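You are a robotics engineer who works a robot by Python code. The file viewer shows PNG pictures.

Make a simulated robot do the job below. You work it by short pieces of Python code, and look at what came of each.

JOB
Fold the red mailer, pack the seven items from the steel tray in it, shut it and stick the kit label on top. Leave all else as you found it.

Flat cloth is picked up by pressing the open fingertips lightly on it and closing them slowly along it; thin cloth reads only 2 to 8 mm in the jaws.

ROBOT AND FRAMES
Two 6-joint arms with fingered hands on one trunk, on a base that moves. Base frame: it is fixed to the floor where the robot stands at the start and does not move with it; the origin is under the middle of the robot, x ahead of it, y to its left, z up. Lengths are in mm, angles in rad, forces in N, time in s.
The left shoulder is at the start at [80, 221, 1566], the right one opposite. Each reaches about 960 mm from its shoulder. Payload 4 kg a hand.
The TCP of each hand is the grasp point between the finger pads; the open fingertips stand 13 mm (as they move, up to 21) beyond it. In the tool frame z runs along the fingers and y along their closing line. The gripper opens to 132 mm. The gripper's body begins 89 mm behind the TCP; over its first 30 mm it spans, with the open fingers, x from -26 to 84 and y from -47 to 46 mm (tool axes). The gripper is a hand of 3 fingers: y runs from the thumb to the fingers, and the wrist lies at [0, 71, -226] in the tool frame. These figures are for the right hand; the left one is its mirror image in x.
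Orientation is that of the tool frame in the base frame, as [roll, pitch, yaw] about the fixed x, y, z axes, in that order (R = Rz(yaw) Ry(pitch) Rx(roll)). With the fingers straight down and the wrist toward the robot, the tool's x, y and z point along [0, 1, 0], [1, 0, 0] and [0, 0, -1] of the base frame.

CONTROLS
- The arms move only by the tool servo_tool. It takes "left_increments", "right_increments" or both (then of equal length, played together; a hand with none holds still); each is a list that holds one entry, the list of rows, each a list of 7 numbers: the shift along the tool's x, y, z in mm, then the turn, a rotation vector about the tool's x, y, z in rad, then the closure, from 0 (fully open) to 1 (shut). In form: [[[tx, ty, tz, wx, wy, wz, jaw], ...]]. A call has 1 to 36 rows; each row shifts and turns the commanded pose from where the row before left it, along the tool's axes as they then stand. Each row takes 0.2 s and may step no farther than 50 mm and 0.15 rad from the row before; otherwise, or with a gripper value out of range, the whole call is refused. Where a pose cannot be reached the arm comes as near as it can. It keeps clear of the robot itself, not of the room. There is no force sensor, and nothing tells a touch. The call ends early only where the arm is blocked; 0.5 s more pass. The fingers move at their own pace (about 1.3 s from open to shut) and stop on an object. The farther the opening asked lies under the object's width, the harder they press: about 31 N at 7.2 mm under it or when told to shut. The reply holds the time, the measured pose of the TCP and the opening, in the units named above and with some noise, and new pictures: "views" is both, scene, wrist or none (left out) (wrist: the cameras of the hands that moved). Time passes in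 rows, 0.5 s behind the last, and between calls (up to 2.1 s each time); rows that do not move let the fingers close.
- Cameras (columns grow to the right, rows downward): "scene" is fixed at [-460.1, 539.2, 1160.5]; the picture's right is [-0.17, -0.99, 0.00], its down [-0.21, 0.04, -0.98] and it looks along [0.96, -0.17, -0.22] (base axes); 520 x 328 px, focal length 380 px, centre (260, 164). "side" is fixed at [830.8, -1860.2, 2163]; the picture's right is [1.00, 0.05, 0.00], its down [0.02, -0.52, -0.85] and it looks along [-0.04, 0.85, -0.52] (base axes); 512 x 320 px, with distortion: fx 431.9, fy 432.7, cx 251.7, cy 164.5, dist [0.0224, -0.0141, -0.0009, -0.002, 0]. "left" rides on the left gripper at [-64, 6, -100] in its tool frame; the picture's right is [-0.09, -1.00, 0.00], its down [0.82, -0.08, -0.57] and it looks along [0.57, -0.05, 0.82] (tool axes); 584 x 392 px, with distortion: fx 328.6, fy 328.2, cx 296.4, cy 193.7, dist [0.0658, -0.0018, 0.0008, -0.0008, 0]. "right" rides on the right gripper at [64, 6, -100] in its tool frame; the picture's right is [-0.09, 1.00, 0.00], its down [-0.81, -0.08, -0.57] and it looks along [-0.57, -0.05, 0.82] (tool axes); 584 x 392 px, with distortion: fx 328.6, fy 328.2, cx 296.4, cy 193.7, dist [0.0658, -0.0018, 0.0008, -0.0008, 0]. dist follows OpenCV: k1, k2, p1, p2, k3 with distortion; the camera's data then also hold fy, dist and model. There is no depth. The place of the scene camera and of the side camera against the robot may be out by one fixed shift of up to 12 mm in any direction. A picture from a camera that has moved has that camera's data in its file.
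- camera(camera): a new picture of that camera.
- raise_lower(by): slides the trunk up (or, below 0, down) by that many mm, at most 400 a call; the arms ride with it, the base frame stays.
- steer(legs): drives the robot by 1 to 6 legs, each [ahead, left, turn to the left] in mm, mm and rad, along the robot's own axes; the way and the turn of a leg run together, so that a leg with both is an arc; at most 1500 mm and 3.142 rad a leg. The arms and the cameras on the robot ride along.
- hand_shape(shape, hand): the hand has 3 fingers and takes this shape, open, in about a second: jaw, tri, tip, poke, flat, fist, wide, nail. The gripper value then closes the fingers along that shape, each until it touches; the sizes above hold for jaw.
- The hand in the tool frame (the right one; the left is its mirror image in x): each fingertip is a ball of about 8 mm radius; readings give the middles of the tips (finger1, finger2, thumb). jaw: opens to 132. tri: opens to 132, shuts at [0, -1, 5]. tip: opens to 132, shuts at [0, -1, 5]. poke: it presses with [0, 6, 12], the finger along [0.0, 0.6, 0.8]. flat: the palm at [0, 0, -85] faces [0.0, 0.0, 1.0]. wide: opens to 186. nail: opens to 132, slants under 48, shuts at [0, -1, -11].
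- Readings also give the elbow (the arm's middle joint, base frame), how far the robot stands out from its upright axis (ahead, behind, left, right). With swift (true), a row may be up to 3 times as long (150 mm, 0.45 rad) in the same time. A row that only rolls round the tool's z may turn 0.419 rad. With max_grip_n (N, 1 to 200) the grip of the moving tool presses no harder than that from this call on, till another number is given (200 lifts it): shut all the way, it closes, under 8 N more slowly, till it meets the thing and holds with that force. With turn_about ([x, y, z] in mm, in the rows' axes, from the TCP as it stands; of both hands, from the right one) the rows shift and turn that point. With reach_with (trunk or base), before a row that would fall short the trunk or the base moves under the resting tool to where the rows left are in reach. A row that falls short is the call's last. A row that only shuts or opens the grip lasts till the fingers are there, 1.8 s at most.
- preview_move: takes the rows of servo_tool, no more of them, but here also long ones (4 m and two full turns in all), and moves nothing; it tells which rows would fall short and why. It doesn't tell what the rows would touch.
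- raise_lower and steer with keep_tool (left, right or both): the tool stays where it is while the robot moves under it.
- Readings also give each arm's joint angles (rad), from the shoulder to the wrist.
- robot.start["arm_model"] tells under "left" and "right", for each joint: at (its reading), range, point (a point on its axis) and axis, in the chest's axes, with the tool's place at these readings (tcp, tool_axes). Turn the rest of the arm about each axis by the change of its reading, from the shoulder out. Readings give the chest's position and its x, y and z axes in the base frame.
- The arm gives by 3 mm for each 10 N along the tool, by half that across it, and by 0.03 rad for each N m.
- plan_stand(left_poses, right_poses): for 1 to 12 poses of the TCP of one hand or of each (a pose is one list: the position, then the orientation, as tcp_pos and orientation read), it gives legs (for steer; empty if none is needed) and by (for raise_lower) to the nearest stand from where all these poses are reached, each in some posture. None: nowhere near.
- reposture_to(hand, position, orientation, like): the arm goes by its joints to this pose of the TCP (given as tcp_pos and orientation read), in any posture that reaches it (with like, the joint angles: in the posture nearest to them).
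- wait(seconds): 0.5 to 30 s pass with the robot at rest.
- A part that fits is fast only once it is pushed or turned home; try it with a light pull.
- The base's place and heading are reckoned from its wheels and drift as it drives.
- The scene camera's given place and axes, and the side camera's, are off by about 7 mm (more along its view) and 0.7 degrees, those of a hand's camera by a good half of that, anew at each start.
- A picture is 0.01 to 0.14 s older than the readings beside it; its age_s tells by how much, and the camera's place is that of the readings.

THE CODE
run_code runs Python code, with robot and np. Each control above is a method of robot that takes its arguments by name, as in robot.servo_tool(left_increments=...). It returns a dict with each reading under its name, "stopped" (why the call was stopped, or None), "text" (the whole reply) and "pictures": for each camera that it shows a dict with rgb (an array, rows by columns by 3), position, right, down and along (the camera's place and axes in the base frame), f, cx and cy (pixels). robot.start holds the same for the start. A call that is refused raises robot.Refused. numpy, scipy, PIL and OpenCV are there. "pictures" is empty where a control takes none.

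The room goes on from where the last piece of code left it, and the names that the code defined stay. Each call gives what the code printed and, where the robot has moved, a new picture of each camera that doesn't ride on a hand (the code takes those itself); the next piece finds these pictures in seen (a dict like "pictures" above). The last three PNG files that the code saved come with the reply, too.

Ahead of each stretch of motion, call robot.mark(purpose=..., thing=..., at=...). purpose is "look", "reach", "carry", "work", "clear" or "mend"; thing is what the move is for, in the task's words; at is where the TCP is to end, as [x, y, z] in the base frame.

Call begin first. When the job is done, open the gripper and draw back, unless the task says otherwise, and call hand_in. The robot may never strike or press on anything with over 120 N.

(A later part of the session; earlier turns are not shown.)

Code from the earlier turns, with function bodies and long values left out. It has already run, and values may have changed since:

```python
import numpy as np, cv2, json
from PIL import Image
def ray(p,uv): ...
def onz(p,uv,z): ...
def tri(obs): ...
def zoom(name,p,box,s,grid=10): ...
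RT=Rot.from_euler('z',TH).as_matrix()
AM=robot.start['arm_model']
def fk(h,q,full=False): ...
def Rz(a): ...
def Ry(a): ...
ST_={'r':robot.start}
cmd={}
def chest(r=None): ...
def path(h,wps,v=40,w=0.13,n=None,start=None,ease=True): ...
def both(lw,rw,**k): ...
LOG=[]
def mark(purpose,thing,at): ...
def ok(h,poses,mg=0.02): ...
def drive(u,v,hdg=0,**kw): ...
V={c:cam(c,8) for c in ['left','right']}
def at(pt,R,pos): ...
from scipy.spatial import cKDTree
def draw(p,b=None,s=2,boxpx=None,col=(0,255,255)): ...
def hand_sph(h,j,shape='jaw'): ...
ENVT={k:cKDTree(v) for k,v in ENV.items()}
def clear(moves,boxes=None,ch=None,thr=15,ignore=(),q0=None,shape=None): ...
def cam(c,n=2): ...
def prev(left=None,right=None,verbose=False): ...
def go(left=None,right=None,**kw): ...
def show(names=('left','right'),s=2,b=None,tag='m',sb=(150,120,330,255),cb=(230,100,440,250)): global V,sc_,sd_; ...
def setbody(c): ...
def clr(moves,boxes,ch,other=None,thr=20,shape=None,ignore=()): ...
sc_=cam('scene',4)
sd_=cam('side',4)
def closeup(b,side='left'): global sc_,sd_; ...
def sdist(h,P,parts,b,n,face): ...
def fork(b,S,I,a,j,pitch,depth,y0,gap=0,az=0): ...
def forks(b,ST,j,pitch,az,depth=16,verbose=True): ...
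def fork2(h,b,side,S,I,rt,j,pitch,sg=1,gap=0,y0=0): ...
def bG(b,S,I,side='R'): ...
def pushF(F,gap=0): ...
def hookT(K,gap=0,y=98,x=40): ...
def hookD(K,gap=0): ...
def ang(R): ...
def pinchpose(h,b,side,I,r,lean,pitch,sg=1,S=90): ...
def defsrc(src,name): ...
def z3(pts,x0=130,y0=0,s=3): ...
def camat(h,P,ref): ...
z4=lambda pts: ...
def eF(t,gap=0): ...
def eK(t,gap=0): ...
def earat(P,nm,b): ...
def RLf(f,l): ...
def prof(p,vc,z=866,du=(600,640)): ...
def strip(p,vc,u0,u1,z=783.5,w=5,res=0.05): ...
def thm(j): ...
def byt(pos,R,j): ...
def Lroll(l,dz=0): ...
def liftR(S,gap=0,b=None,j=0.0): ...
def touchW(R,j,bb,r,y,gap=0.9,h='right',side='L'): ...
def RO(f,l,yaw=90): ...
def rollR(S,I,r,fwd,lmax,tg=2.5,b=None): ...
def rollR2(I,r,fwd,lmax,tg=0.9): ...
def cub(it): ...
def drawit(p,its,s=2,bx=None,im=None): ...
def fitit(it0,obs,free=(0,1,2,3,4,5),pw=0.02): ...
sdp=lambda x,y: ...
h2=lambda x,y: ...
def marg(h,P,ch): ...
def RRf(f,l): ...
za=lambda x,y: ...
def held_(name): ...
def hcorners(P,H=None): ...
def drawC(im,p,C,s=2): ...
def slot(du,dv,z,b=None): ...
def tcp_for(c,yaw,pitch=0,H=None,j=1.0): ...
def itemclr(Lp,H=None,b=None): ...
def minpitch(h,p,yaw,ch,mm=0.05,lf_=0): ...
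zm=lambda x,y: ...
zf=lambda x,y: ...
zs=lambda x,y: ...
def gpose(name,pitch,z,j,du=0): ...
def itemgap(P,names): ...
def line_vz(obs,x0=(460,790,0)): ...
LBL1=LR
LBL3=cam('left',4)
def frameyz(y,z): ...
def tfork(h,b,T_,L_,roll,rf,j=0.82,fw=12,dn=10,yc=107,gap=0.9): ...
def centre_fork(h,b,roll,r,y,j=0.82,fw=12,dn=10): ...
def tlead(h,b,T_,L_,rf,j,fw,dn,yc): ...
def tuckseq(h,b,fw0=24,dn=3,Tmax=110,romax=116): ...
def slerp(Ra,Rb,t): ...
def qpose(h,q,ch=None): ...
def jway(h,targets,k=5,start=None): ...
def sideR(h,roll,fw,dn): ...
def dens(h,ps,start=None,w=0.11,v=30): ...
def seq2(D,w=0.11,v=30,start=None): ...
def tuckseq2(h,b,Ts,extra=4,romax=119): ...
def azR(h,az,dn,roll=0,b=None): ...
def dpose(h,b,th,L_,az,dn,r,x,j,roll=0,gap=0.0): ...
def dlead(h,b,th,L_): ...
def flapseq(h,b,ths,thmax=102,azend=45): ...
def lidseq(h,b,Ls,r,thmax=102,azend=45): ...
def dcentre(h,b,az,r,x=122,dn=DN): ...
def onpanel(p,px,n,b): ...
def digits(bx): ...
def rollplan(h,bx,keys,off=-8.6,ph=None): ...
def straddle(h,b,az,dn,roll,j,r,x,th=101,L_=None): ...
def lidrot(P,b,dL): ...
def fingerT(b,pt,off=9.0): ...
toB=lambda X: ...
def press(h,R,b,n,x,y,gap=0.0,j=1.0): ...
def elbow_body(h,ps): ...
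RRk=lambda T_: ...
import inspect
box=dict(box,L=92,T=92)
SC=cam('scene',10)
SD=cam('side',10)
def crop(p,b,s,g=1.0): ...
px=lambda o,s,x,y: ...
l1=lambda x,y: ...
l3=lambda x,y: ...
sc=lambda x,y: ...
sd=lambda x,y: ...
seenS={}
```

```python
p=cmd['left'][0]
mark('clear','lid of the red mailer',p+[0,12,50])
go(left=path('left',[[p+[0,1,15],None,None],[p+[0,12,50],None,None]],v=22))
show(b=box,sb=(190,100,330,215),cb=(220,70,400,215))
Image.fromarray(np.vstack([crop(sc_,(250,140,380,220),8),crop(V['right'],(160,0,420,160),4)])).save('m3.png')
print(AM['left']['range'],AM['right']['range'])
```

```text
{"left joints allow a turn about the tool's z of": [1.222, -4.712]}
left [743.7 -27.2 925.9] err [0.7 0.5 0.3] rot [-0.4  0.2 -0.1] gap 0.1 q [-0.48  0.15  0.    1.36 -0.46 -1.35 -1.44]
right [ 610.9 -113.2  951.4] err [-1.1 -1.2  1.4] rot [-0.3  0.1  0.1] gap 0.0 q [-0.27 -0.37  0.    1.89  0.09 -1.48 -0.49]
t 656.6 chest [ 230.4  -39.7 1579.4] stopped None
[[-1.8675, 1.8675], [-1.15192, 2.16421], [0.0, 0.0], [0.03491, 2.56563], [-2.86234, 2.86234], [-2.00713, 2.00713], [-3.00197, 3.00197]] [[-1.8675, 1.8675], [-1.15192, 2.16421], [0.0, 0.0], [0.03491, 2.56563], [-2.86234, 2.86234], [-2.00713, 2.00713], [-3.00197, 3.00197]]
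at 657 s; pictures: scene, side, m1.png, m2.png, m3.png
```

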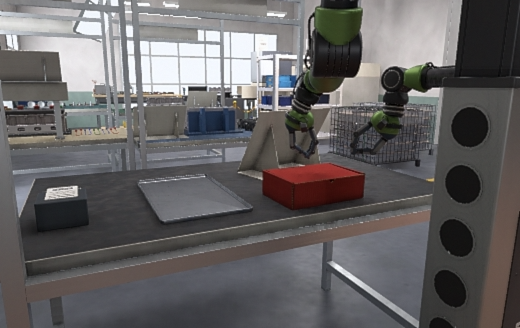

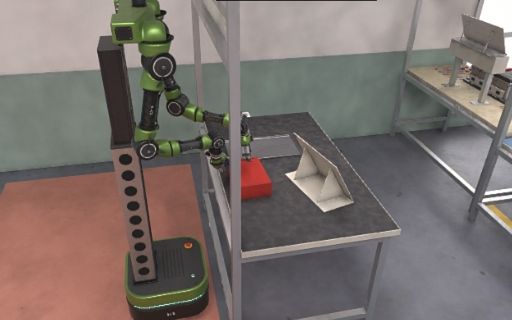

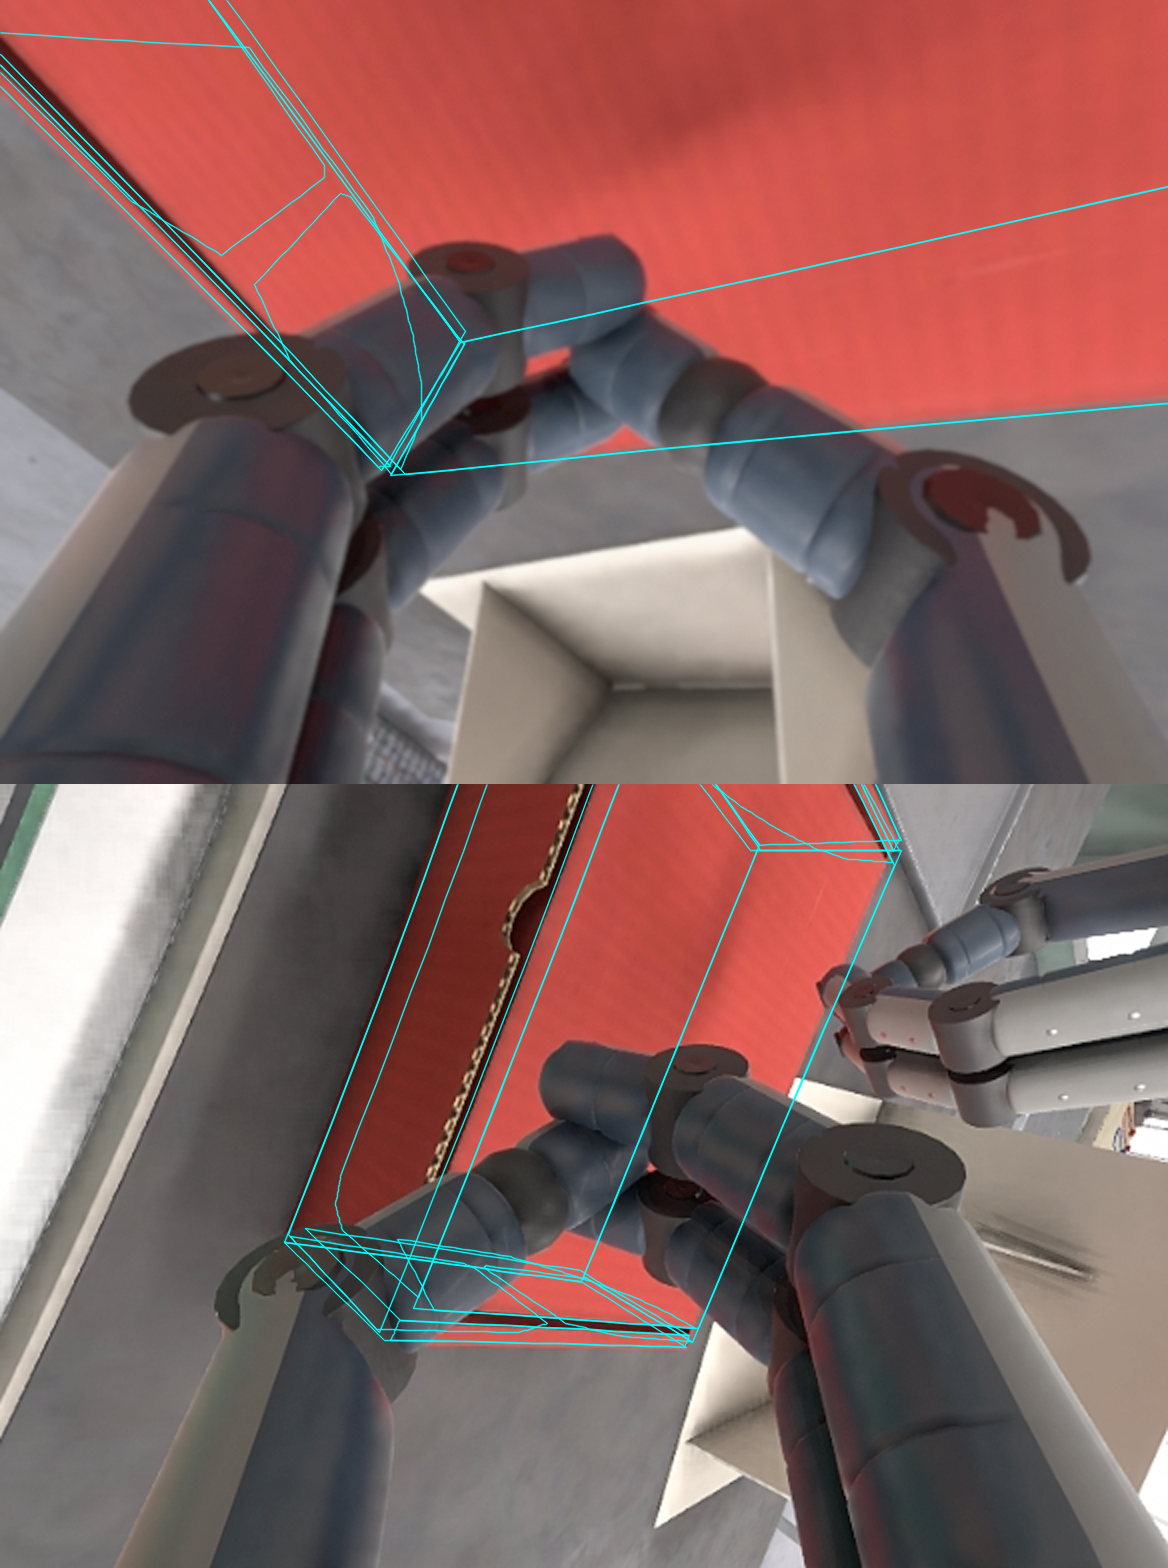

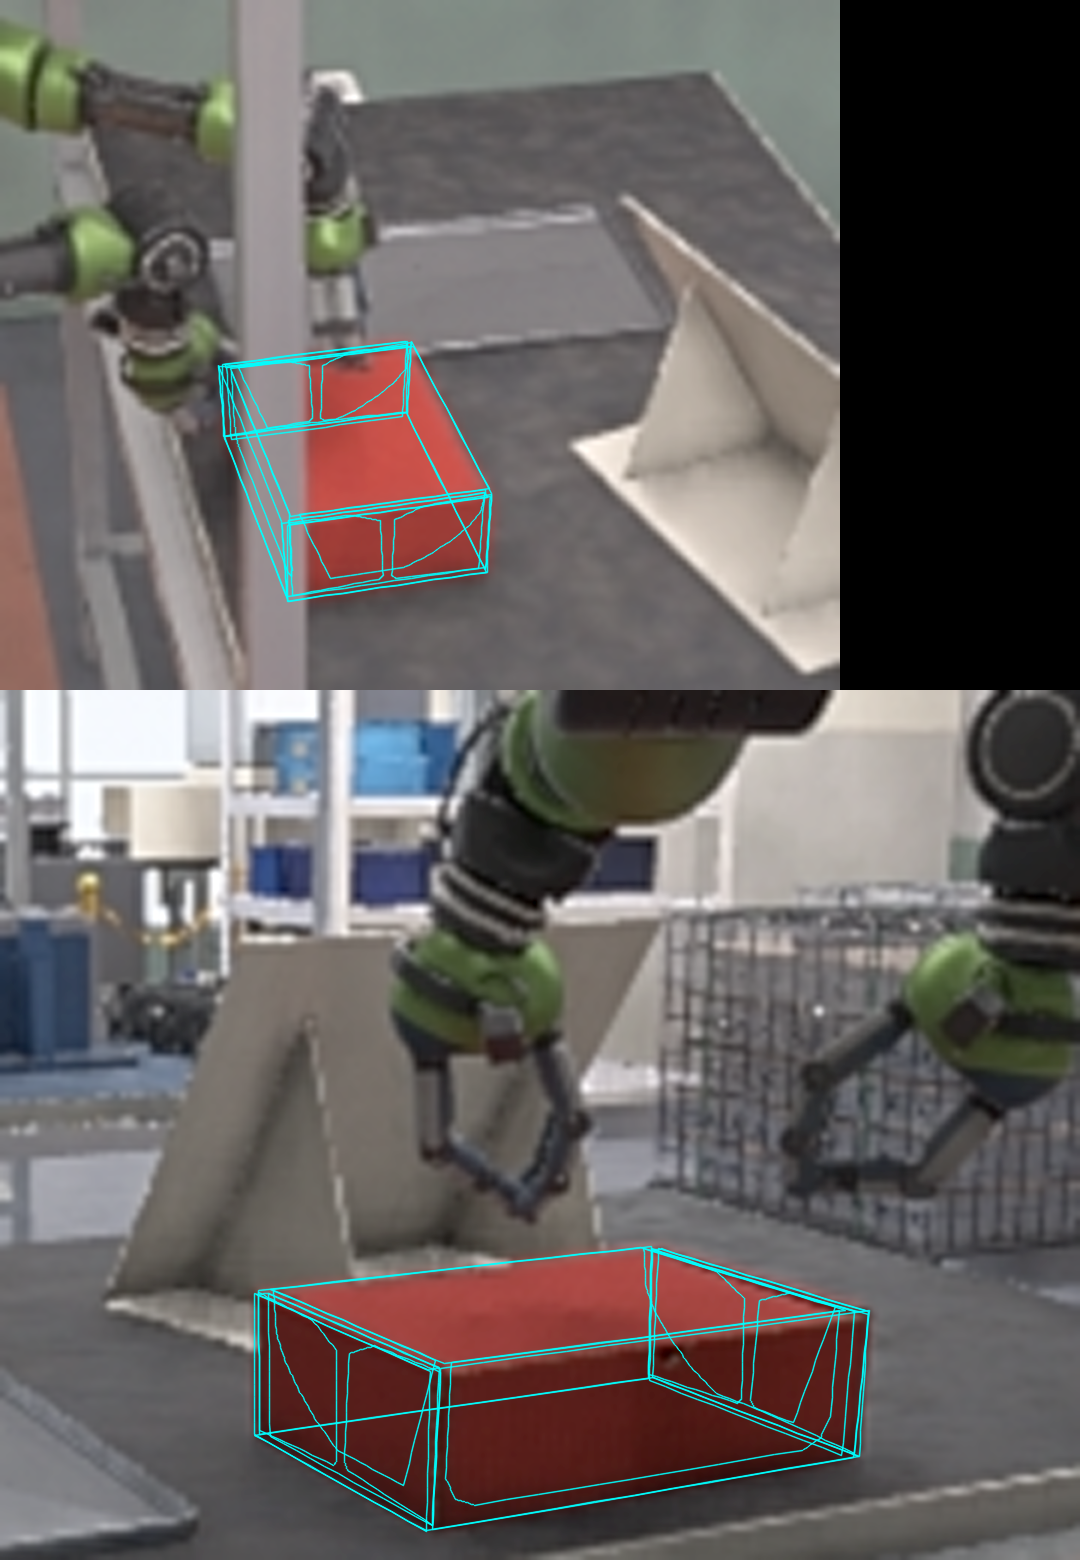

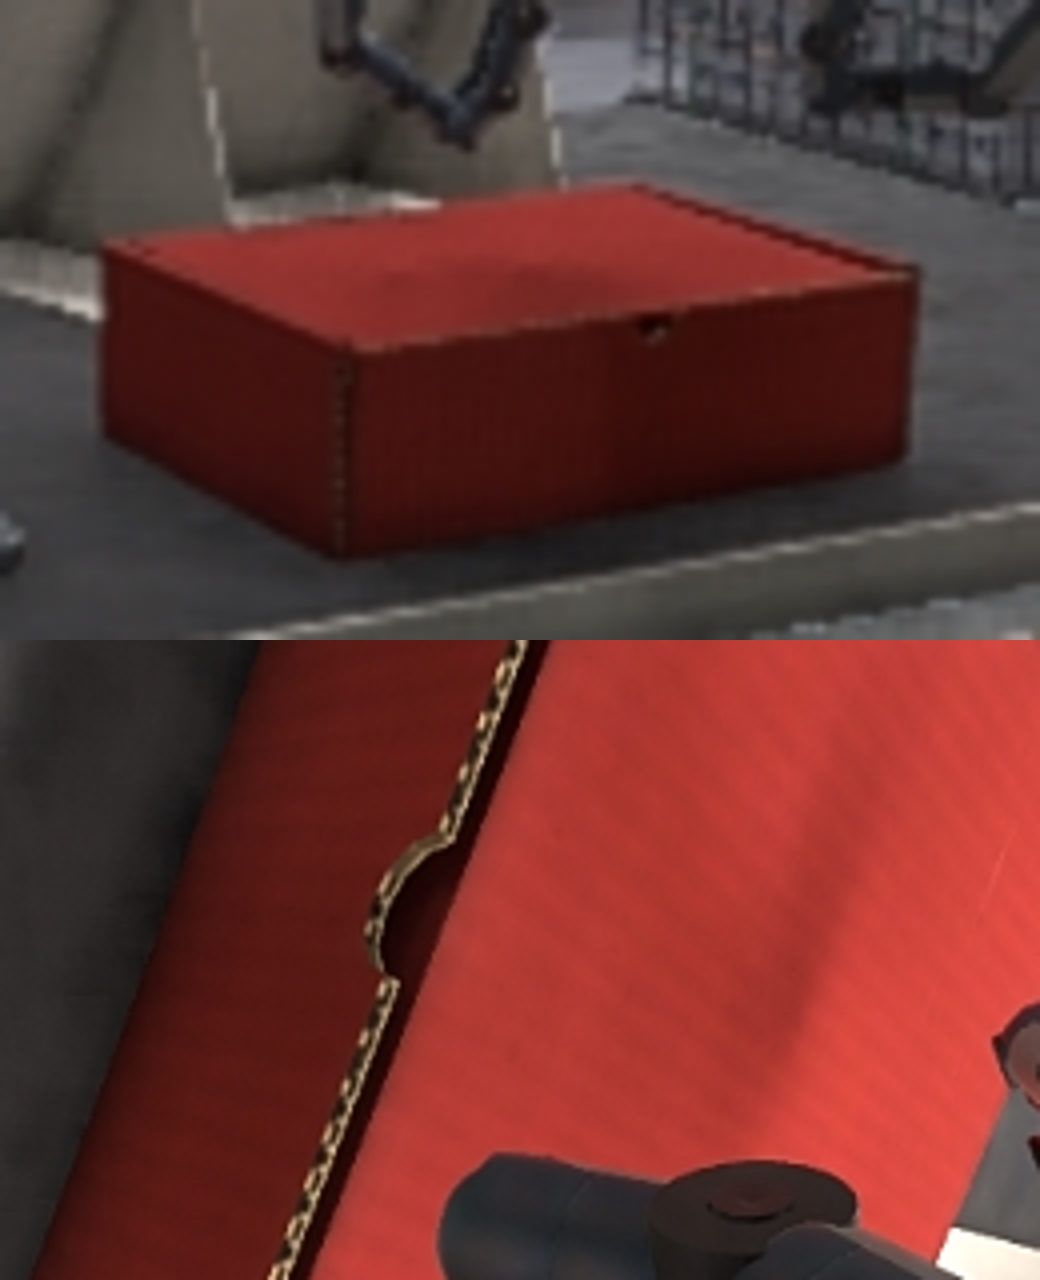

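```python
def boxpts(u0,u1,v0,v1,z0,z1,s=4):
    U=np.linspace(u0,u1,max(2,int((u1-u0)/s)+1));W=np.linspace(v0,v1,max(2,int((v1-v0)/s)+1));Z=np.linspace(z0,z1,max(2,int((z1-z0)/s)+1))
    G=np.stack(np.meshgrid(U,W,Z,indexing='ij'),-1); m=np.zeros(G.shape[:3],bool); m[[0,-1]]=1; m[:,[0,-1]]=1; m[:,:,[0,-1]]=1
    return G[m]
ENVT['lpost']=cKDTree(boxpts(542,588,757,805,0,1900,8))
ENVT['beam']=cKDTree(boxpts(535,620,-580,805,1610,1700,12))
ENVT['disp']=cKDTree(np.vstack([boxpts(765,873,632,750,780,852,3),boxpts(873,883,642,741,849,854,2)]))
SC_shut=sc_; SD_shut=sd_
def Rp(phi,pitch=0):
    a,p=np.radians([phi,pitch]); return frameyz([0,0,1],[-np.sin(a)*np.cos(p),np.cos(a)*np.cos(p),-np.sin(p)])
c0,Rc0=chest(); print(c0,Rc0.round(3))
for phi in (10,15,20,25):
    P=[at(np.array([0,-.3,4.5]),Rp(phi),[894,666,854.7]),Rp(phi),0.85]
    for vr in (100,160,220):
        out=[]
        for zs in (1320,1280,1240,1200,1160,1120):
            e,m,q=marg('left',P,(np.array([232,vr,zs]),Rc0)); out.append((zs,round(e),round(q[3],2)))
        print(phi,vr,out)
print(q)
```

```text
[ 230.44  -39.73 1579.4 ] [[ 1.   -0.01  0.  ]
 [ 0.01  1.   -0.  ]
 [-0.    0.    1.  ]]
10 100 [(1320, 30, 0.03), (1280, 9, 0.47), (1240, 0, 0.52), (1200, 0, 0.74), (1160, 0, 0.88), (1120, 0, 0.98)]
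10 160 [(1320, 23, 0.43), (1280, 2, 0.17), (1240, 0, 0.63), (1200, 0, 0.82), (1160, 0, 0.94), (1120, 0, 1.04)]
10 220 [(1320, 19, 0.57), (1280, 0, 0.21), (1240, 0, 0.66), (1200, 0, 0.84), (1160, 0, 0.96), (1120, 0, 1.05)]
15 100 [(1320, 43, 0.46), (1280, 28, 0.03), (1240, 9, 0.45), (1200, 0, 0.49), (1160, 0, 0.7), (1120, 0, 0.82)]
15 160 [(1320, 38, 0.45), (1280, 21, 0.43), (1240, 1, 0.21), (1200, 0, 0.61), (1160, 0, 0.78), (1120, 0, 0.89)]
15 220 [(1320, 37, 0.43), (1280, 17, 0.54), (1240, 0, 0.29), (1200, 0, 0.65), (1160, 0, 0.81), (1120, 0, 0.92)]
20 100 [(1320, 60, 0.43), (1280, 42, 0.47), (1240, 26, 0.5), (1200, 15, 0.41), (1160, 0, 0.37), (1120, 0, 0.61)]
20 160 [(1320, 55, 0.43), (1280, 37, 0.44), (1240, 18, 0.58), (1200, 3, 0.14), (1160, 0, 0.55), (1120, 0, 0.71)]
20 220 [(1320, 53, 0.43), (1280, 35, 0.43), (1240, 16, 0.56), (1200, 0, 0.21), (1160, 0, 0.6), (1120, 0, 0.75)]
25 100 [(1320, 77, 0.43), (1280, 60, 0.43), (1240, 44, 0.47), (1200, 27, 0.58), (1160, 18, 0.43), (1120, 4, 0.12)]
25 160 [(1320, 71, 0.43), (1280, 54, 0.43), (1240, 38, 0.45), (1200, 20, 0.56), (1160, 8, 0.42), (1120, 0, 0.43)]
25 220 [(1320, 69, 0.43), (1280, 51, 0.43), (1240, 35, 0.43), (1200, 18, 0.52), (1160, 4, 0.13), (1120, 0, 0.51)]
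[ 0.02  1.05  0.    0.51 -0.83 -1.88  1.85]
at 657 s; pictures: none, as the robot has not moved
```

```python
TP=np.array([0,-.3,4.5])
def placeP(phi,th,pin=(12,13),cen=None,gap=0.0,j=1.0):
    # label centred on lid, long axis along +u(box), far edge on the lid, tilted th; pin = pinch from the label's end, from its side
    Rb=Rz(box['a']+180); cen=np.array(cen if cen is not None else [742,-51,866.5])
    far=cen+Rb@np.array([57,0,0.]); Rt=Rb@Ry(th)
    pp=far+Rt@np.array([-(114-pin[0]),39.5-pin[1],0])+[0,0,gap]
    R=Rt@Rz(180)@Rp(phi); return [at(TP,R,pp),R,j]
print(Ry(30)@[1,0,0])
for vr,zs in ((100,1190),(130,1190),(160,1190),(160,1210)):
    ch=(np.array([232,vr,zs]),Rc0); print('stand',vr,zs)
    P=[at(TP,Rp(15),[894,666,854.7]),Rp(15),0.85]; print('  pinch',[np.round(x,2) for x in marg('left',P,ch)])
    P=placeP(15,28); print('  place',P[0].round(),[np.round(x,2) for x in marg('left',P,ch)])
    for az,dn,ro in ((45,45,85),(45,55,85),(60,50,0),(45,45,0),(45,60,0),(75,55,0),(75,60,85),(30,55,0)):
        R=azR('right',az,dn,ro); o=[marg('right',[np.array(p,float),R,1],ch) for p in ((785,-55,877),(700,-45,877),(770,-130,940))]
        print('   ',az,dn,ro,[(round(e),round(m,2)) for e,m,q in o],o[0][2].round(2), 'now',[np.round(x,2) for x in marg('right',[np.array([770,-130,940.]),R,1],chest())[:2]])
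```

```text
[ 0.87  0.   -0.5 ]
stand 100 1190
  pinch [0.0, 0.44, array([ 0.18,  0.92,  0.  ,  0.55, -0.87, -1.57,  1.69])]
  place [707. -21. 915.] [0.0, 0.15, array([-0.33,  0.17,  0.  ,  2.05,  0.88, -1.86, -0.3 ])]
    45 45 85 [(150, 0.0), (199, 0.0), (254, 0.0)] [ 0.07  0.34  0.    2.18  0.18 -2.01 -0.68] now [0.0, 0.53]
    45 55 85 [(215, 0.0), (296, 0.0), (324, 0.0)] [-0.02  0.44  0.    2.18 -0.05 -2.01 -0.78] now [0.0, 0.36]
    60 50 0 [(14, 0.0), (26, 0.0), (67, 0.0)] [ 0.19  0.25  0.    2.1   1.14 -2.01  1.3 ] now [0.0, 0.59]
    45 45 0 [(55, 0.0), (68, 0.0), (102, 0.0)] [ 0.25  0.3   0.    1.98  1.3  -2.01  1.09] now [0.0, 0.39]
    45 60 0 [(102, 0.0), (115, 0.0), (148, 0.0)] [ 0.17  0.42  0.    1.93  1.23 -2.01  1.31] now [0.0, 0.31]
    75 55 0 [(0, 0.06), (0, 0.02), (41, 0.0)] [ 0.11  0.22  0.    2.19  0.96 -1.95  1.53] now [0.0, 0.8]
    75 60 85 [(286, 0.0), (331, 0.0), (352, 0.0)] [-0.07  0.45  0.    2.33  0.1  -2.01 -0.05] now [0.0, 0.28]
    30 55 0 [(143, 0.0), (154, 0.0), (185, 0.0)] [ 0.22  0.48  0.    1.81  1.34 -2.01  1.09] now [0.0, 0.18]
stand 130 1190
  pinch [0.0, 0.38, array([ 0.14,  0.89,  0.  ,  0.62, -0.87, -1.63,  1.69])]
  place [707. -21. 915.] [0.0, 0.19, array([-0.4 ,  0.19,  0.  ,  2.02,  0.84, -1.81, -0.27])]
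    45 45 85 [(152, 0.0), (203, 0.0), (250, 0.0)] [ 0.14  0.35  0.    2.17  0.18 -2.01 -0.75] now [0.0, 0.53]
    45 55 85 [(213, 0.0), (299, 0.0), (314, 0.0)] [ 0.05  0.45  0.    2.17 -0.07 -2.01 -0.86] now [0.0, 0.36]
    60 50 0 [(28, 0.0), (44, 0.0), (79, 0.0)] [ 0.26  0.26  0.    2.08  1.18 -2.01  1.27] now [0.0, 0.59]
    45 45 0 [(70, 0.0), (87, 0.0), (115, 0.0)] [ 0.32  0.32  0.    1.95  1.33 -2.01  1.06] now [0.0, 0.39]
    45 60 0 [(116, 0.0), (131, 0.0), (160, 0.0)] [ 0.24  0.44  0.    1.91  1.26 -2.01  1.28] now [0.0, 0.31]
    75 55 0 [(0, 0.02), (8, 0.0), (51, 0.0)] [ 0.19  0.23  0.    2.17  1.01 -1.99  1.49] now [0.0, 0.8]
    75 60 85 [(291, 0.0), (325, 0.0), (347, 0.0)] [-0.02  0.45  0.    2.35  0.04 -2.01 -0.16] now [0.0, 0.28]
    30 55 0 [(158, 0.0), (172, 0.0), (199, 0.0)] [ 0.29  0.5   0.    1.78  1.36 -2.01  1.06] now [0.0, 0.18]
stand 160 1190
  pinch [0.0, 0.33, array([ 0.09,  0.87,  0.  ,  0.66, -0.86, -1.67,  1.71])]
  place [707. -21. 915.] [0.0, 0.24, array([-0.47,  0.22,  0.  ,  1.98,  0.81, -1.77, -0.24])]
    45 45 85 [(152, 0.0), (206, 0.0), (243, 0.0)] [ 0.21  0.36  0.    2.16  0.18 -2.01 -0.82] now [0.0, 0.53]
    45 55 85 [(209, 0.0), (303, 0.0), (300, 0.0)] [ 0.12  0.45  0.    2.15 -0.08 -2.01 -0.94] now [0.0, 0.36]
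    60 50 0 [(42, 0.0), (61, 0.0), (90, 0.0)] [ 0.34  0.28  0.    2.05  1.22 -2.01  1.24] now [0.0, 0.59]
    45 45 0 [(85, 0.0), (105, 0.0), (128, 0.0)] [ 0.39  0.35  0.    1.91  1.36 -2.01  1.03] now [0.0, 0.39]
    45 60 0 [(129, 0.0), (147, 0.0), (172, 0.0)] [ 0.31  0.46  0.    1.88  1.28 -2.01  1.24] now [0.0, 0.31]
    75 55 0 [(6, 0.0), (24, 0.0), (61, 0.0)] [ 0.27  0.24  0.    2.15  1.05 -2.01  1.46] now [0.0, 0.8]
    75 60 85 [(291, 0.0), (323, 0.0), (341, 0.0)] [ 0.04  0.45  0.    2.34 -0.02 -2.01 -0.28] now [0.0, 0.28]
    30 55 0 [(173, 0.0), (189, 0.0), (213, 0.0)] [ 0.36  0.52  0.    1.75  1.37 -2.01  1.02] now [0.0, 0.18]
stand 160 1210
  pinch [0.0, 0.39, array([ 0.09,  0.89,  0.  ,  0.55, -0.86, -1.62,  1.77])]
  place [707. -21. 915.] [0.0, 0.28, array([-0.47,  0.2 ,  0.  ,  1.95,  0.8 , -1.73, -0.28])]
    45 45 85 [(128, 0.0), (170, 0.0), (214, 0.0)] [ 0.21  0.32  0.    2.12  0.16 -2.01 -0.84] now [0.0, 0.53]
    45 55 85 [(181, 0.0), (251, 0.0), (269, 0.0)] [ 0.12  0.41  0.    2.11 -0.07 -2.01 -0.93] now [0.0, 0.36]
    60 50 0 [(35, 0.0), (55, 0.0), (88, 0.0)] [ 0.33  0.25  0.    2.03  1.18 -2.01  1.17] now [0.0, 0.59]
    45 45 0 [(81, 0.0), (102, 0.0), (128, 0.0)] [ 0.39  0.32  0.    1.89  1.31 -2.01  0.96] now [0.0, 0.39]
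    45 60 0 [(124, 0.0), (145, 0.0), (172, 0.0)] [ 0.31  0.42  0.    1.87  1.23 -2.01  1.17] now [0.0, 0.31]
    75 55 0 [(0, 0.01), (14, 0.0), (55, 0.0)] [ 0.27  0.21  0.    2.13  1.03 -2.    1.4 ] now [0.0, 0.8]
    75 60 85 [(248, 0.0), (301, 0.0), (340, 0.0)] [ 0.04  0.4   0.    2.25 -0.01 -2.01 -0.27] now [0.0, 0.28]
    30 55 0 [(169, 0.0), (189, 0.0), (214, 0.0)] [ 0.36  0.49  0.    1.74  1.3  -2.01  0.94] now [0.0, 0.18]
at 657 s; pictures: none, as the robot has not moved
```

```python
def sphW(h,P,keys=None):
    hs=hand_sph(h,P[2],'jaw'); return {k:np.c_[v[:,:3]@P[1].T+P[0],v[:,3]] for k,v in hs.items() if keys is None or k in keys}
def touchP(h,R,pt,j=1.0):
    # pose whose lowest fingertip stands on pt
    hs=hand_sph(h,j,'jaw'); best=None
    for k in ('f1tip','f2tip','thtip'):
        for s in hs[k]:
            w=R@s[:3]; z=w[2]-s[3]
            if best is None or z<best[0]: best=(z,w,k)
    return [np.array(pt,float)-[best[1][0],best[1][1],best[0]],R,j]
PL=placeP(15,30); LS=np.vstack(list(sphW('left',[PL[0],PL[1],0.88]).values()))
Rb=Rz(box['a']+180); far=np.array([742,-51,866.5])+Rb@[57,0,0]
lab=np.array([far+Rb@Ry(30)@[-x,y,0] for x in np.arange(22,115,4) for y in np.arange(-39.5,40,4)])
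res=[]
for vr,zs in ((110,1190),):
  ch=(np.array([232,vr,zs]),Rc0)
  for az in (15,30,45,60,75,90):
    for dn in (25,35,45,55):
      for ro in (-60,-30,0,30):
        R=azR('right',az,dn,ro); P=touchP('right',R,[790,-70,872]); O=sphW('right',P); S=np.vstack(list(O.values())); N=np.vstack([v for k,v in O.items() if 'tip' not in k])
        dl=(np.linalg.norm(S[:,None,:3]-LS[None,:,:3],axis=2)-S[:,3:]-LS[:,3]).min(); db=(np.linalg.norm(S[:,None,:3]-lab[None],axis=2)-S[:,3:]).min(); dz=(N[:,2]-N[:,3]).min()-866.5
        if dl<5 or db<0 or dz<12: continue
        e,m,q=marg('right',P,ch)
        if e<1: print(vr,zs,az,dn,ro,'margin %.2f left %d label %d lid %d'%(m,dl,db,dz),q.round(2))
```

```text
110 1190 75 45 0 margin 0.15 left 7 label 1 lid 13 [ 0.21  0.17  0.    2.21  1.03 -1.85  1.37]
110 1190 75 55 0 margin 0.02 left 13 label 1 lid 15 [ 0.17  0.28  0.    2.15  1.   -1.99  1.53]
110 1190 90 55 0 margin 0.17 left 11 label 0 lid 15 [ 0.1   0.22  0.    2.23  0.81 -1.84  1.69]
at 657 s; pictures: none, as the robot has not moved
```

```python
cands=[]
for az in (0,15,30,45,60,75):
    for dn in (30,40,50,60):
      for ro in (-90,-45,0,45,85,135,180):
        R=azR('right',az,dn,ro); P=touchP('right',R,[790,-65,872]); O=sphW('right',P); S=np.vstack(list(O.values())); N=np.vstack([v for k,v in O.items() if 'tip' not in k])
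        dl=(np.linalg.norm(S[:,None,:3]-LS[None,:,:3],axis=2)-S[:,3:]-LS[:,3]).min(); db=(np.linalg.norm(N[:,None,:3]-lab[None],axis=2)-N[:,3:]).min(); dz=(N[:,2]-N[:,3]).min()-866.5
        if dl>10 and db>3 and dz>8: cands.append((az,dn,ro,P,round(dl),round(db),round(dz)))
print(len(cands))
for vr,zs in ((110,1190),(110,1300),(110,1400)):
    ch=(np.array([232,vr,zs]),Rc0); print('stand',vr,zs,'left',[np.round(x,2) for x in marg('left',PL,ch)])
    o=[]
    for c in cands:
        e,m,q=marg('right',c[3],ch)
        if e<1 and m>0.1: o.append((round(m,2),c[:3],c[4:],q.round(2).tolist()))
    for x in sorted(o,reverse=True)[:10]: print('   ',x)
```

```text
28
stand 110 1190 left [0.0, 0.14, array([-0.35,  0.19,  0.  ,  2.03,  0.89, -1.87, -0.26])]
    (0.14, (30, 40, 135), (30, 7, 10), [0.16, 0.26, 0.0, 2.17, 0.14, -1.87, -1.73])
    (0.14, (15, 40, 135), (37, 7, 10), [0.2, 0.33, 0.0, 2.06, 0.3, -1.87, -1.95])
    (0.12, (45, 40, 135), (26, 7, 10), [0.09, 0.2, 0.0, 2.25, -0.05, -1.88, -1.51])
    (0.11, (0, 40, 135), (45, 7, 10), [0.21, 0.41, 0.0, 1.93, 0.43, -1.89, -2.16])
stand 110 1300 left [0.0, 0.35, array([-0.35,  0.08,  0.  ,  1.83,  0.84, -1.66, -0.5 ])]
    (0.46, (45, 40, 135), (26, 7, 10), [0.09, 0.02, 0.0, 2.09, -0.05, -1.55, -1.49])
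    (0.46, (30, 40, 135), (30, 7, 10), [0.16, 0.09, 0.0, 2.01, 0.13, -1.55, -1.77])
    (0.43, (15, 40, 135), (37, 7, 10), [0.2, 0.17, 0.0, 1.91, 0.28, -1.58, -2.04])
    (0.38, (0, 40, 135), (45, 7, 10), [0.21, 0.26, 0.0, 1.78, 0.41, -1.63, -2.28])
    (0.36, (15, 50, 135), (32, 7, 12), [0.12, 0.2, 0.0, 1.93, 0.09, -1.65, -2.04])
    (0.35, (0, 50, 135), (38, 7, 12), [0.14, 0.27, 0.0, 1.84, 0.22, -1.66, -2.28])
    (0.34, (30, 50, 135), (28, 8, 12), [0.07, 0.15, 0.0, 2.01, -0.05, -1.66, -1.79])
    (0.32, (0, 60, 135), (31, 7, 14), [0.05, 0.27, 0.0, 1.88, 0.03, -1.69, -2.3])
    (0.3, (45, 50, 135), (26, 5, 12), [0.01, 0.11, 0.0, 2.06, -0.2, -1.71, -1.52])
    (0.3, (15, 60, 135), (27, 8, 14), [0.03, 0.24, 0.0, 1.94, -0.1, -1.71, -2.06])
stand 110 1400 left [0.0, 0.54, array([-0.35,  0.06,  0.  ,  1.57,  0.84, -1.47, -0.72])]
    (0.75, (30, 40, 135), (30, 7, 10), [0.16, 0.02, 0.0, 1.79, 0.14, -1.26, -1.81])
    (0.7, (15, 40, 135), (37, 7, 10), [0.2, 0.11, 0.0, 1.69, 0.3, -1.31, -2.12])
    (0.69, (45, 40, 135), (26, 7, 10), [0.09, -0.05, 0.0, 1.87, -0.05, -1.25, -1.47])
    (0.64, (15, 50, 135), (32, 7, 12), [0.12, 0.12, 0.0, 1.73, 0.09, -1.37, -2.07])
    (0.63, (30, 50, 135), (28, 8, 12), [0.07, 0.06, 0.0, 1.81, -0.05, -1.37, -1.77])
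    (0.62, (0, 50, 135), (38, 7, 12), [0.14, 0.19, 0.0, 1.64, 0.22, -1.39, -2.35])
    (0.61, (0, 40, 135), (45, 7, 10), [0.21, 0.2, 0.0, 1.56, 0.42, -1.37, -2.39])
    (0.6, (0, 60, 135), (31, 7, 14), [0.05, 0.19, 0.0, 1.69, 0.03, -1.41, -2.31])
    (0.59, (45, 50, 135), (26, 5, 12), [0.01, 0.02, 0.0, 1.86, -0.2, -1.42, -1.46])
    (0.57, (15, 60, 135), (27, 8, 14), [0.03, 0.14, 0.0, 1.75, -0.1, -1.43, -2.03])
at 657 s; pictures: none, as the robot has not moved
```

```python
VR,ZS=110,1190
chN=chest(); chM=(np.array([232,VR,1579.]),Rc0); chL=(np.array([232,VR,float(ZS)]),Rc0)
A1=[np.array([770,320,1020.]),Rp(8,18),0.8]
print([np.round(x,2) for x in marg('left',A1,chN)])
A2=[A1[0]+[0,VR-chN[0][1],0],A1[1],0.8]
for z in (1579,1450,1300,1190): print(z,[np.round(x,2) for x in marg('left',A2,(np.array([232,VR,z]),Rc0))])
for az,dn,ro,p in ((30,40,135,(780,-130,905)),(30,35,135,(780,-130,910)),(30,32,135,(785,-140,915)),(30,35,130,(790,-120,905))):
    W=[np.array(p,float),azR('right',az,dn,ro),1.0]
    print(az,dn,ro,p,[[np.round(x,2) for x in marg('right',W,c)[:2]] for c in (chN,chM,chL)],marg('right',W,chL)[2].round(2))
    clr(dict(right=[W]),[box],chL,other=dict(left=A2),thr=45)
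setbody(chN[0])
```

```text
[0.0, 0.42, array([-0.11,  0.34,  0.  ,  1.1 , -0.54, -1.59,  1.85])]
1579 [0.0, 0.41, array([-0.11,  0.34,  0.  ,  1.11, -0.54, -1.59,  1.85])]
1450 [0.0, 0.09, array([-0.11,  0.32,  0.  ,  1.51, -0.58, -1.92,  1.64])]
1300 [72.73, 0.0, array([-0.12,  0.46,  0.  ,  1.77, -0.72, -2.01,  1.37])]
1190 [134.56, 0.0, array([-0.15,  0.65,  0.  ,  1.86, -0.93, -2.01,  1.09])]
30 40 135 (780, -130, 905) [[0.0, 1.16], [0.0, 0.87], [0.0, 0.07]] [ 0.33  0.28  0.    2.19  0.23 -1.94 -1.83]
r.f1tip-L 24@0 | r.th-L 28@0 | r.thtip-L 29@0 | r.th-DL 30@0 | r.th-sL 30@0 | r.th-IL 30@0 | r.th-SL 31@0 | r.th-KL 33@0 | r.f2tip-L 37@0 | r.thtip-DL 38@0 | r.f1-L 40@0 | r.thtip-sL 42@0 | r.thtip-IL 42@0
{'right': ('miss 0.0 margin 0.07', [0.33, 0.28, 0.0, 2.19, 0.23, -1.94, -1.83]), 'left': ('miss 134.6 margin 0.00', [-0.15, 0.65, 0.0, 1.86, -0.93, -2.01, 1.09])}
30 35 135 (780, -130, 910) [[0.0, 1.15], [0.0, 0.78], [0.0, 0.11]] [ 0.37  0.26  0.    2.19  0.33 -1.89 -1.8 ]
r.f1tip-L 29@0 | r.th-L 31@0 | r.th-DL 31@0 | r.th-sL 31@0 | r.th-IL 31@0 | r.th-SL 32@0 | r.thtip-L 33@0 | r.th-KL 33@0 | r.thtip-DL 41@0 | r.f2tip-L 42@0 | r.f1-L 44@0 | r.thtip-sL 44@0 | r.thtip-IL 44@0
{'right': ('miss 0.0 margin 0.11', [0.37, 0.26, 0.0, 2.19, 0.33, -1.89, -1.8]), 'left': ('miss 134.6 margin 0.00', [-0.15, 0.65, 0.0, 1.86, -0.93, -2.01, 1.09])}
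30 32 135 (785, -140, 915) [[0.0, 1.15], [0.0, 0.7], [0.0, 0.14]] [ 0.41  0.27  0.    2.17  0.4  -1.87 -1.8 ]
r.f1tip-L 33@0 | r.th-SL 34@0 | r.th-sL 34@0 | r.th-L 35@0 | r.th-DL 35@0 | r.th-IL 36@0 | r.thtip-L 37@0 | r.th-KL 37@0 | r.thtip-DL 40@0 | r.thtip-sL 43@0 | r.thtip-IL 43@0
{'right': ('miss 0.0 margin 0.14', [0.41, 0.27, 0.0, 2.17, 0.4, -1.87, -1.8]), 'left': ('miss 134.6 margin 0.00', [-0.15, 0.65, 0.0, 1.86, -0.93, -2.01, 1.09])}
30 35 130 (790, -120, 905) [[0.0, 1.19], [0.0, 0.91], [0.0, 0.08]] [ 0.33  0.28  0.    2.16  0.3  -1.93 -1.72]
r.f1tip-L 24@0 | r.th-L 24@0 | r.th-DL 24@0 | r.th-sL 25@0 | r.th-IL 25@0 | r.thtip-L 27@0 | r.th-SL 27@0 | r.th-KL 28@0 | r.f2tip-L 37@0 | r.f1-L 41@0 | r.thtip-DL 43@0
{'right': ('miss 0.0 margin 0.08', [0.33, 0.28, 0.0, 2.16, 0.3, -1.93, -1.72]), 'left': ('miss 134.6 margin 0.00', [-0.15, 0.65, 0.0, 1.86, -0.93, -2.01, 1.09])}
at 657 s; pictures: none, as the robot has not moved
```

```python
A1=[np.array([845,335,965.]),Rp(-30,12),0.8]
A2=[A1[0]+[0,VR-chN[0][1],0],A1[1],0.8]
print([np.round(x,2) for x in marg('left',A1,chN)])
for z in (1579,1400,1190): print(z,[np.round(x,2) for x in marg('left',A2,(np.array([232,VR,z]),Rc0))])
qa=np.array(ST_['r']['left_joint angles']); qb=marg('left',A1,chN)[2]
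Wl=[]
for t in (0.25,0.5,0.75):
    p,R=fk('left',qa+(qb-qa)*t); p=Rc0@p+chN[0]; R=Rc0@R; print(t,p.round(),R[:,2].round(2))
    pp=cmd['left'][0]+(A1[0]-cmd['left'][0])*t+[0,0,25*np.sin(np.pi*t)]
    Wl.append([pp,R,1-0.2*t])
Wl.append(A1)
WAIT=[np.array([785,-140,915.]),azR('right',30,32,135),1.0]
Wr=[[np.array([690,-130,948.]),slerp(cmd['right'][1],WAIT[1],0.45),1.0],WAIT]
mv=both(Wl,Wr,v=40,w=0.14)
print(len(mv['left']),ok('left',mv['left']),ok('right',mv['right']),prev(**mv))
clear(mv,[box],thr=45)
print(elbow_body('right',mv['right']),elbow_body('left',mv['left']))
# later moves
for c in ((np.array([232,35,1579.]),Rc0),chM,(np.array([232,VR,1400.]),Rc0),chL):
    clr(dict(right=[WAIT],left=[[A1[0]+[0,c[0][1]-chN[0][1],0],A1[1],0.8]]),[box],c,thr=60,ignore=('L','DL','SL','sL','IL','KL','K','KR'))
PIN=[at(TP,Rp(15),[894,666,854.7]),Rp(15),0.85]; PRE=[PIN[0]-PIN[1][:,2]*60,PIN[1],0.85]
ap=path('left',[PRE,PIN],start=A2)
clr(dict(left=ap),[box],chL,other=dict(right=WAIT),thr=40,ignore=('L','DL','SL','sL','IL','KL','K','KR'))
setbody(chN[0])
```

```text
[0.0, 0.97, array([-0.06,  0.24,  0.  ,  1.01, -0.69, -1.04,  1.41])]
1579 [0.0, 0.97, array([-0.06,  0.23,  0.  ,  1.02, -0.69, -1.04,  1.4 ])]
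1400 [0.0, 0.51, array([-0.06,  0.16,  0.  ,  1.66, -0.59, -1.49,  1.06])]
1190 [0.0, 0.04, array([-0.06,  0.38,  0.  ,  2.  , -0.64, -1.97,  0.72])]
0.25 [827.  24. 932.] [ 0.53 -0.29 -0.8 ]
0.5 [884. 119. 949.] [ 0.83  0.03 -0.56]
0.75 [889. 233. 965.] [ 0.81  0.49 -0.32]
23 True True True
r.f1tip-L 33@22 | r.th-SL 34@22 | r.th-sL 34@22 | r.th-L 35@22 | r.th-DL 35@22 | r.th-IL 36@22 | r.elbow-body 36@10 | r.thtip-L 37@22 | r.th-KL 37@22 | r.thtip-DL 40@22 | r.thtip-sL 43@22 | r.thtip-IL 43@22
{'left': ('miss 0.0 margin 0.66', [-0.06, 0.24, 0.0, 1.01, -0.69, -1.04, 1.41]), 'right': ('miss 0.0 margin 0.55', [0.01, -0.0, 0.0, 1.3, 0.25, -0.67, -1.77])}
[52, 49, 47, 45, 43, 41, 39, 38, 36, 36, 36, 36, 37, 39, 41, 44, 48, 53, 58, 65, 72, 80, 84] [96, 88, 81, 76, 71, 67, 64, 61, 59, 59, 58, 59, 60, 62, 66, 72, 79, 88, 99, 112, 128, 147, 157]
r.cam-FL 55@0
{'right': ('miss 0.0 margin 0.94', [0.22, 0.02, 0.0, 1.28, 0.42, -0.74, -2.07]), 'left': ('miss 0.0 margin 0.97', [-0.06, 0.23, 0.0, 1.02, -0.69, -1.04, 1.4])}
r.cam-FL 55@0
{'right': ('miss 0.0 margin 0.70', [0.41, 0.08, 0.0, 1.2, 0.54, -0.81, -2.31]), 'left': ('miss 0.0 margin 0.97', [-0.06, 0.23, 0.0, 1.02, -0.69, -1.04, 1.4])}
r.cam-FL 55@0
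{'right': ('miss 0.0 margin 0.71', [0.41, 0.02, 0.0, 1.8, 0.39, -1.3, -2.03]), 'left': ('miss 0.0 margin 0.51', [-0.06, 0.16, 0.0, 1.66, -0.59, -1.49, 1.06])}
r.cam-FL 55@0
{'right': ('miss 0.0 margin 0.14', [0.41, 0.27, 0.0, 2.17, 0.4, -1.87, -1.8]), 'left': ('miss 0.0 margin 0.04', [-0.06, 0.38, 0.0, 2.0, -0.64, -1.97, 0.72])}
l.palm-tray -7@5 | l.thtip-disp 8@8 | l.f2tip-disp 11@8 | l.th-table 11@8 | l.th-disp 14@8 | l.th-tray 17@4 | l.f1tip-disp 21@8 | l.palm-table 24@6 | l.f2-disp 25@8 | l.neck-tray 27@6 | l.f1-disp 33@8 | l.cam-tray 38@4
{'left': ('miss 0.0 margin 0.08', [0.17, 0.91, 0.0, 0.58, -0.87, -1.59, 1.69]), 'right': ('miss 0.0 margin 0.14', [0.41, 0.27, 0.0, 2.17, 0.4, -1.87, -1.8])}
at 657 s; pictures: scene, side
```

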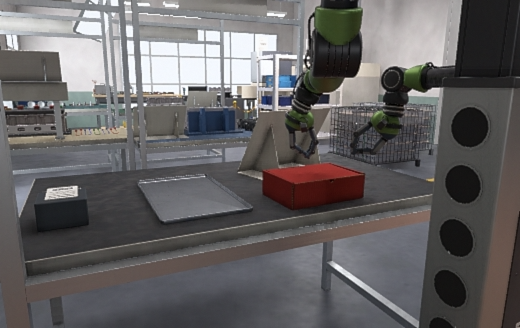

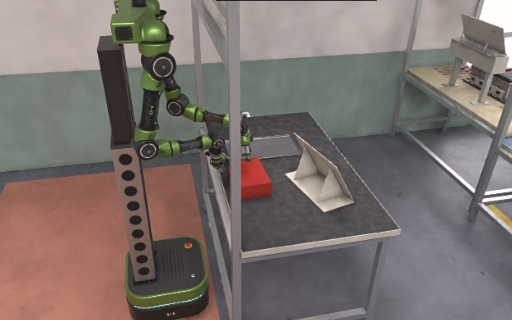

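```python
A1=[np.array([875,345,950.]),Rp(-30,5),0.8]
A2=[A1[0]+[0,VR-chN[0][1],0],A1[1],0.8]
print([np.round(x,2) for x in marg('left',A1,chN)],[np.round(x,2) for x in marg('left',A2,chL)])
qb=marg('left',A1,chN)[2]; Wl=[]
for t in (0.25,0.5,0.75):
    R=Rc0@fk('left',qa+(qb-qa)*t)[1]
    Wl.append([cmd['left'][0]+(A1[0]-cmd['left'][0])*t+[0,0,25*np.sin(np.pi*t)],R,1-0.2*t])
Wl.append(A1)
mv=both(Wl,Wr,v=40,w=0.14)
clear(mv,[box],thr=30)
assert marg('left',A2,chL)[1]>0.1 and marg('left',A1,chN)[2][3]>0.5
mark('reach','kit label',A1[0])
go(**mv)
print(ENVT['tray'].data[:,2].max(),ENVT['tray'].data.min(0),ENVT['tray'].data.max(0))
```

```text
[0.0, 0.52, array([-0.06,  0.44,  0.  ,  0.55, -0.98, -0.86,  1.73])] [0.0, 0.24, array([-0.06,  0.37,  0.  ,  1.88, -0.7 , -1.77,  0.79])]

{'left': ('miss 0.0 margin 0.52', [-0.06, 0.44, 0.0, 0.55, -0.98, -0.86, 1.73]), 'right': ('miss 0.0 margin 0.55', [0.01, -0.0, 0.0, 1.3, 0.25, -0.67, -1.77])}
{"left joints allow a turn about the tool's z of": [0.175, -0.698], "right joints allow a turn about the tool's z of": [2.967, -0.349]}
left [875.7 346.8 950. ] err [0.7 1.8 0. ] rot [-0.1 -0.2 -0.1] gap 24.1 q [-0.06  0.4   0.    0.63 -0.96 -0.87  1.69]
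right [ 784.  -141.8  917.6] err [-1.  -1.8  2.6] rot [-0.4 -0.1 -0. ] gap 0.0 q [ 0.01 -0.02  0.    1.34  0.24 -0.69 -1.76]
t 661.8 chest [ 232.5  -40.  1577.6] stopped None
825.0 [680. 190. 783.] [1135.  455.  825.]
at 662 s; pictures: scene, side
```

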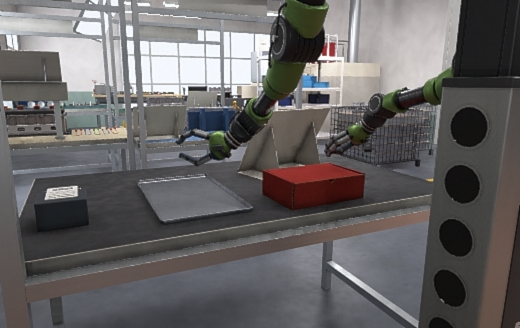

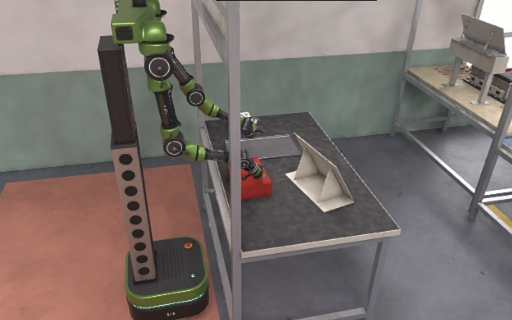

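```python
ENVT['tray']=cKDTree(boxpts(665,1125,193,462,781,803,5))
LB4=cam('left',3); RB0=cam('right',3); SC0=cam('scene',4); SD0=cam('side',4)
x,y,t=ST_['r']['robot x, y, heading']; print(RT.T@[x,y,0])
mark('reach','kit label',A2[0])
drive(229,VR,0,keep_tool='right')
print(ST_['r']['robot x, y, heading'])
LB5=cam('left',3); RB1=cam('right',3)
Image.fromarray(np.vstack([crop(LB4,(0,0,584,392),2,0.8),crop(LB5,(0,0,584,392),2,0.8)])).save('a1.png')
Image.fromarray(np.vstack([draw(RB0,box,2),draw(RB1,box,2)])).save('a2.png')
```

```text
[228.04 -39.79   0.  ]
left [877.7 496.8 949.1] err [0. 0. 0.] rot [0. 0. 0.] gap 24.1 q [-0.06  0.4   0.    0.63 -0.96 -0.87  1.69]
right [ 782.8 -137.3  917.5] err [0. 0. 0.] rot [0. 0. 0.] gap 0.0 q [ 0.41  0.06  0.    1.24  0.52 -0.82 -2.29]
t 665.3 chest [ 233.4  114.3 1577.7] stopped None
[189.3, 167.5, 0.264]
at 665 s; pictures: scene, side, a1.png, a2.png
```

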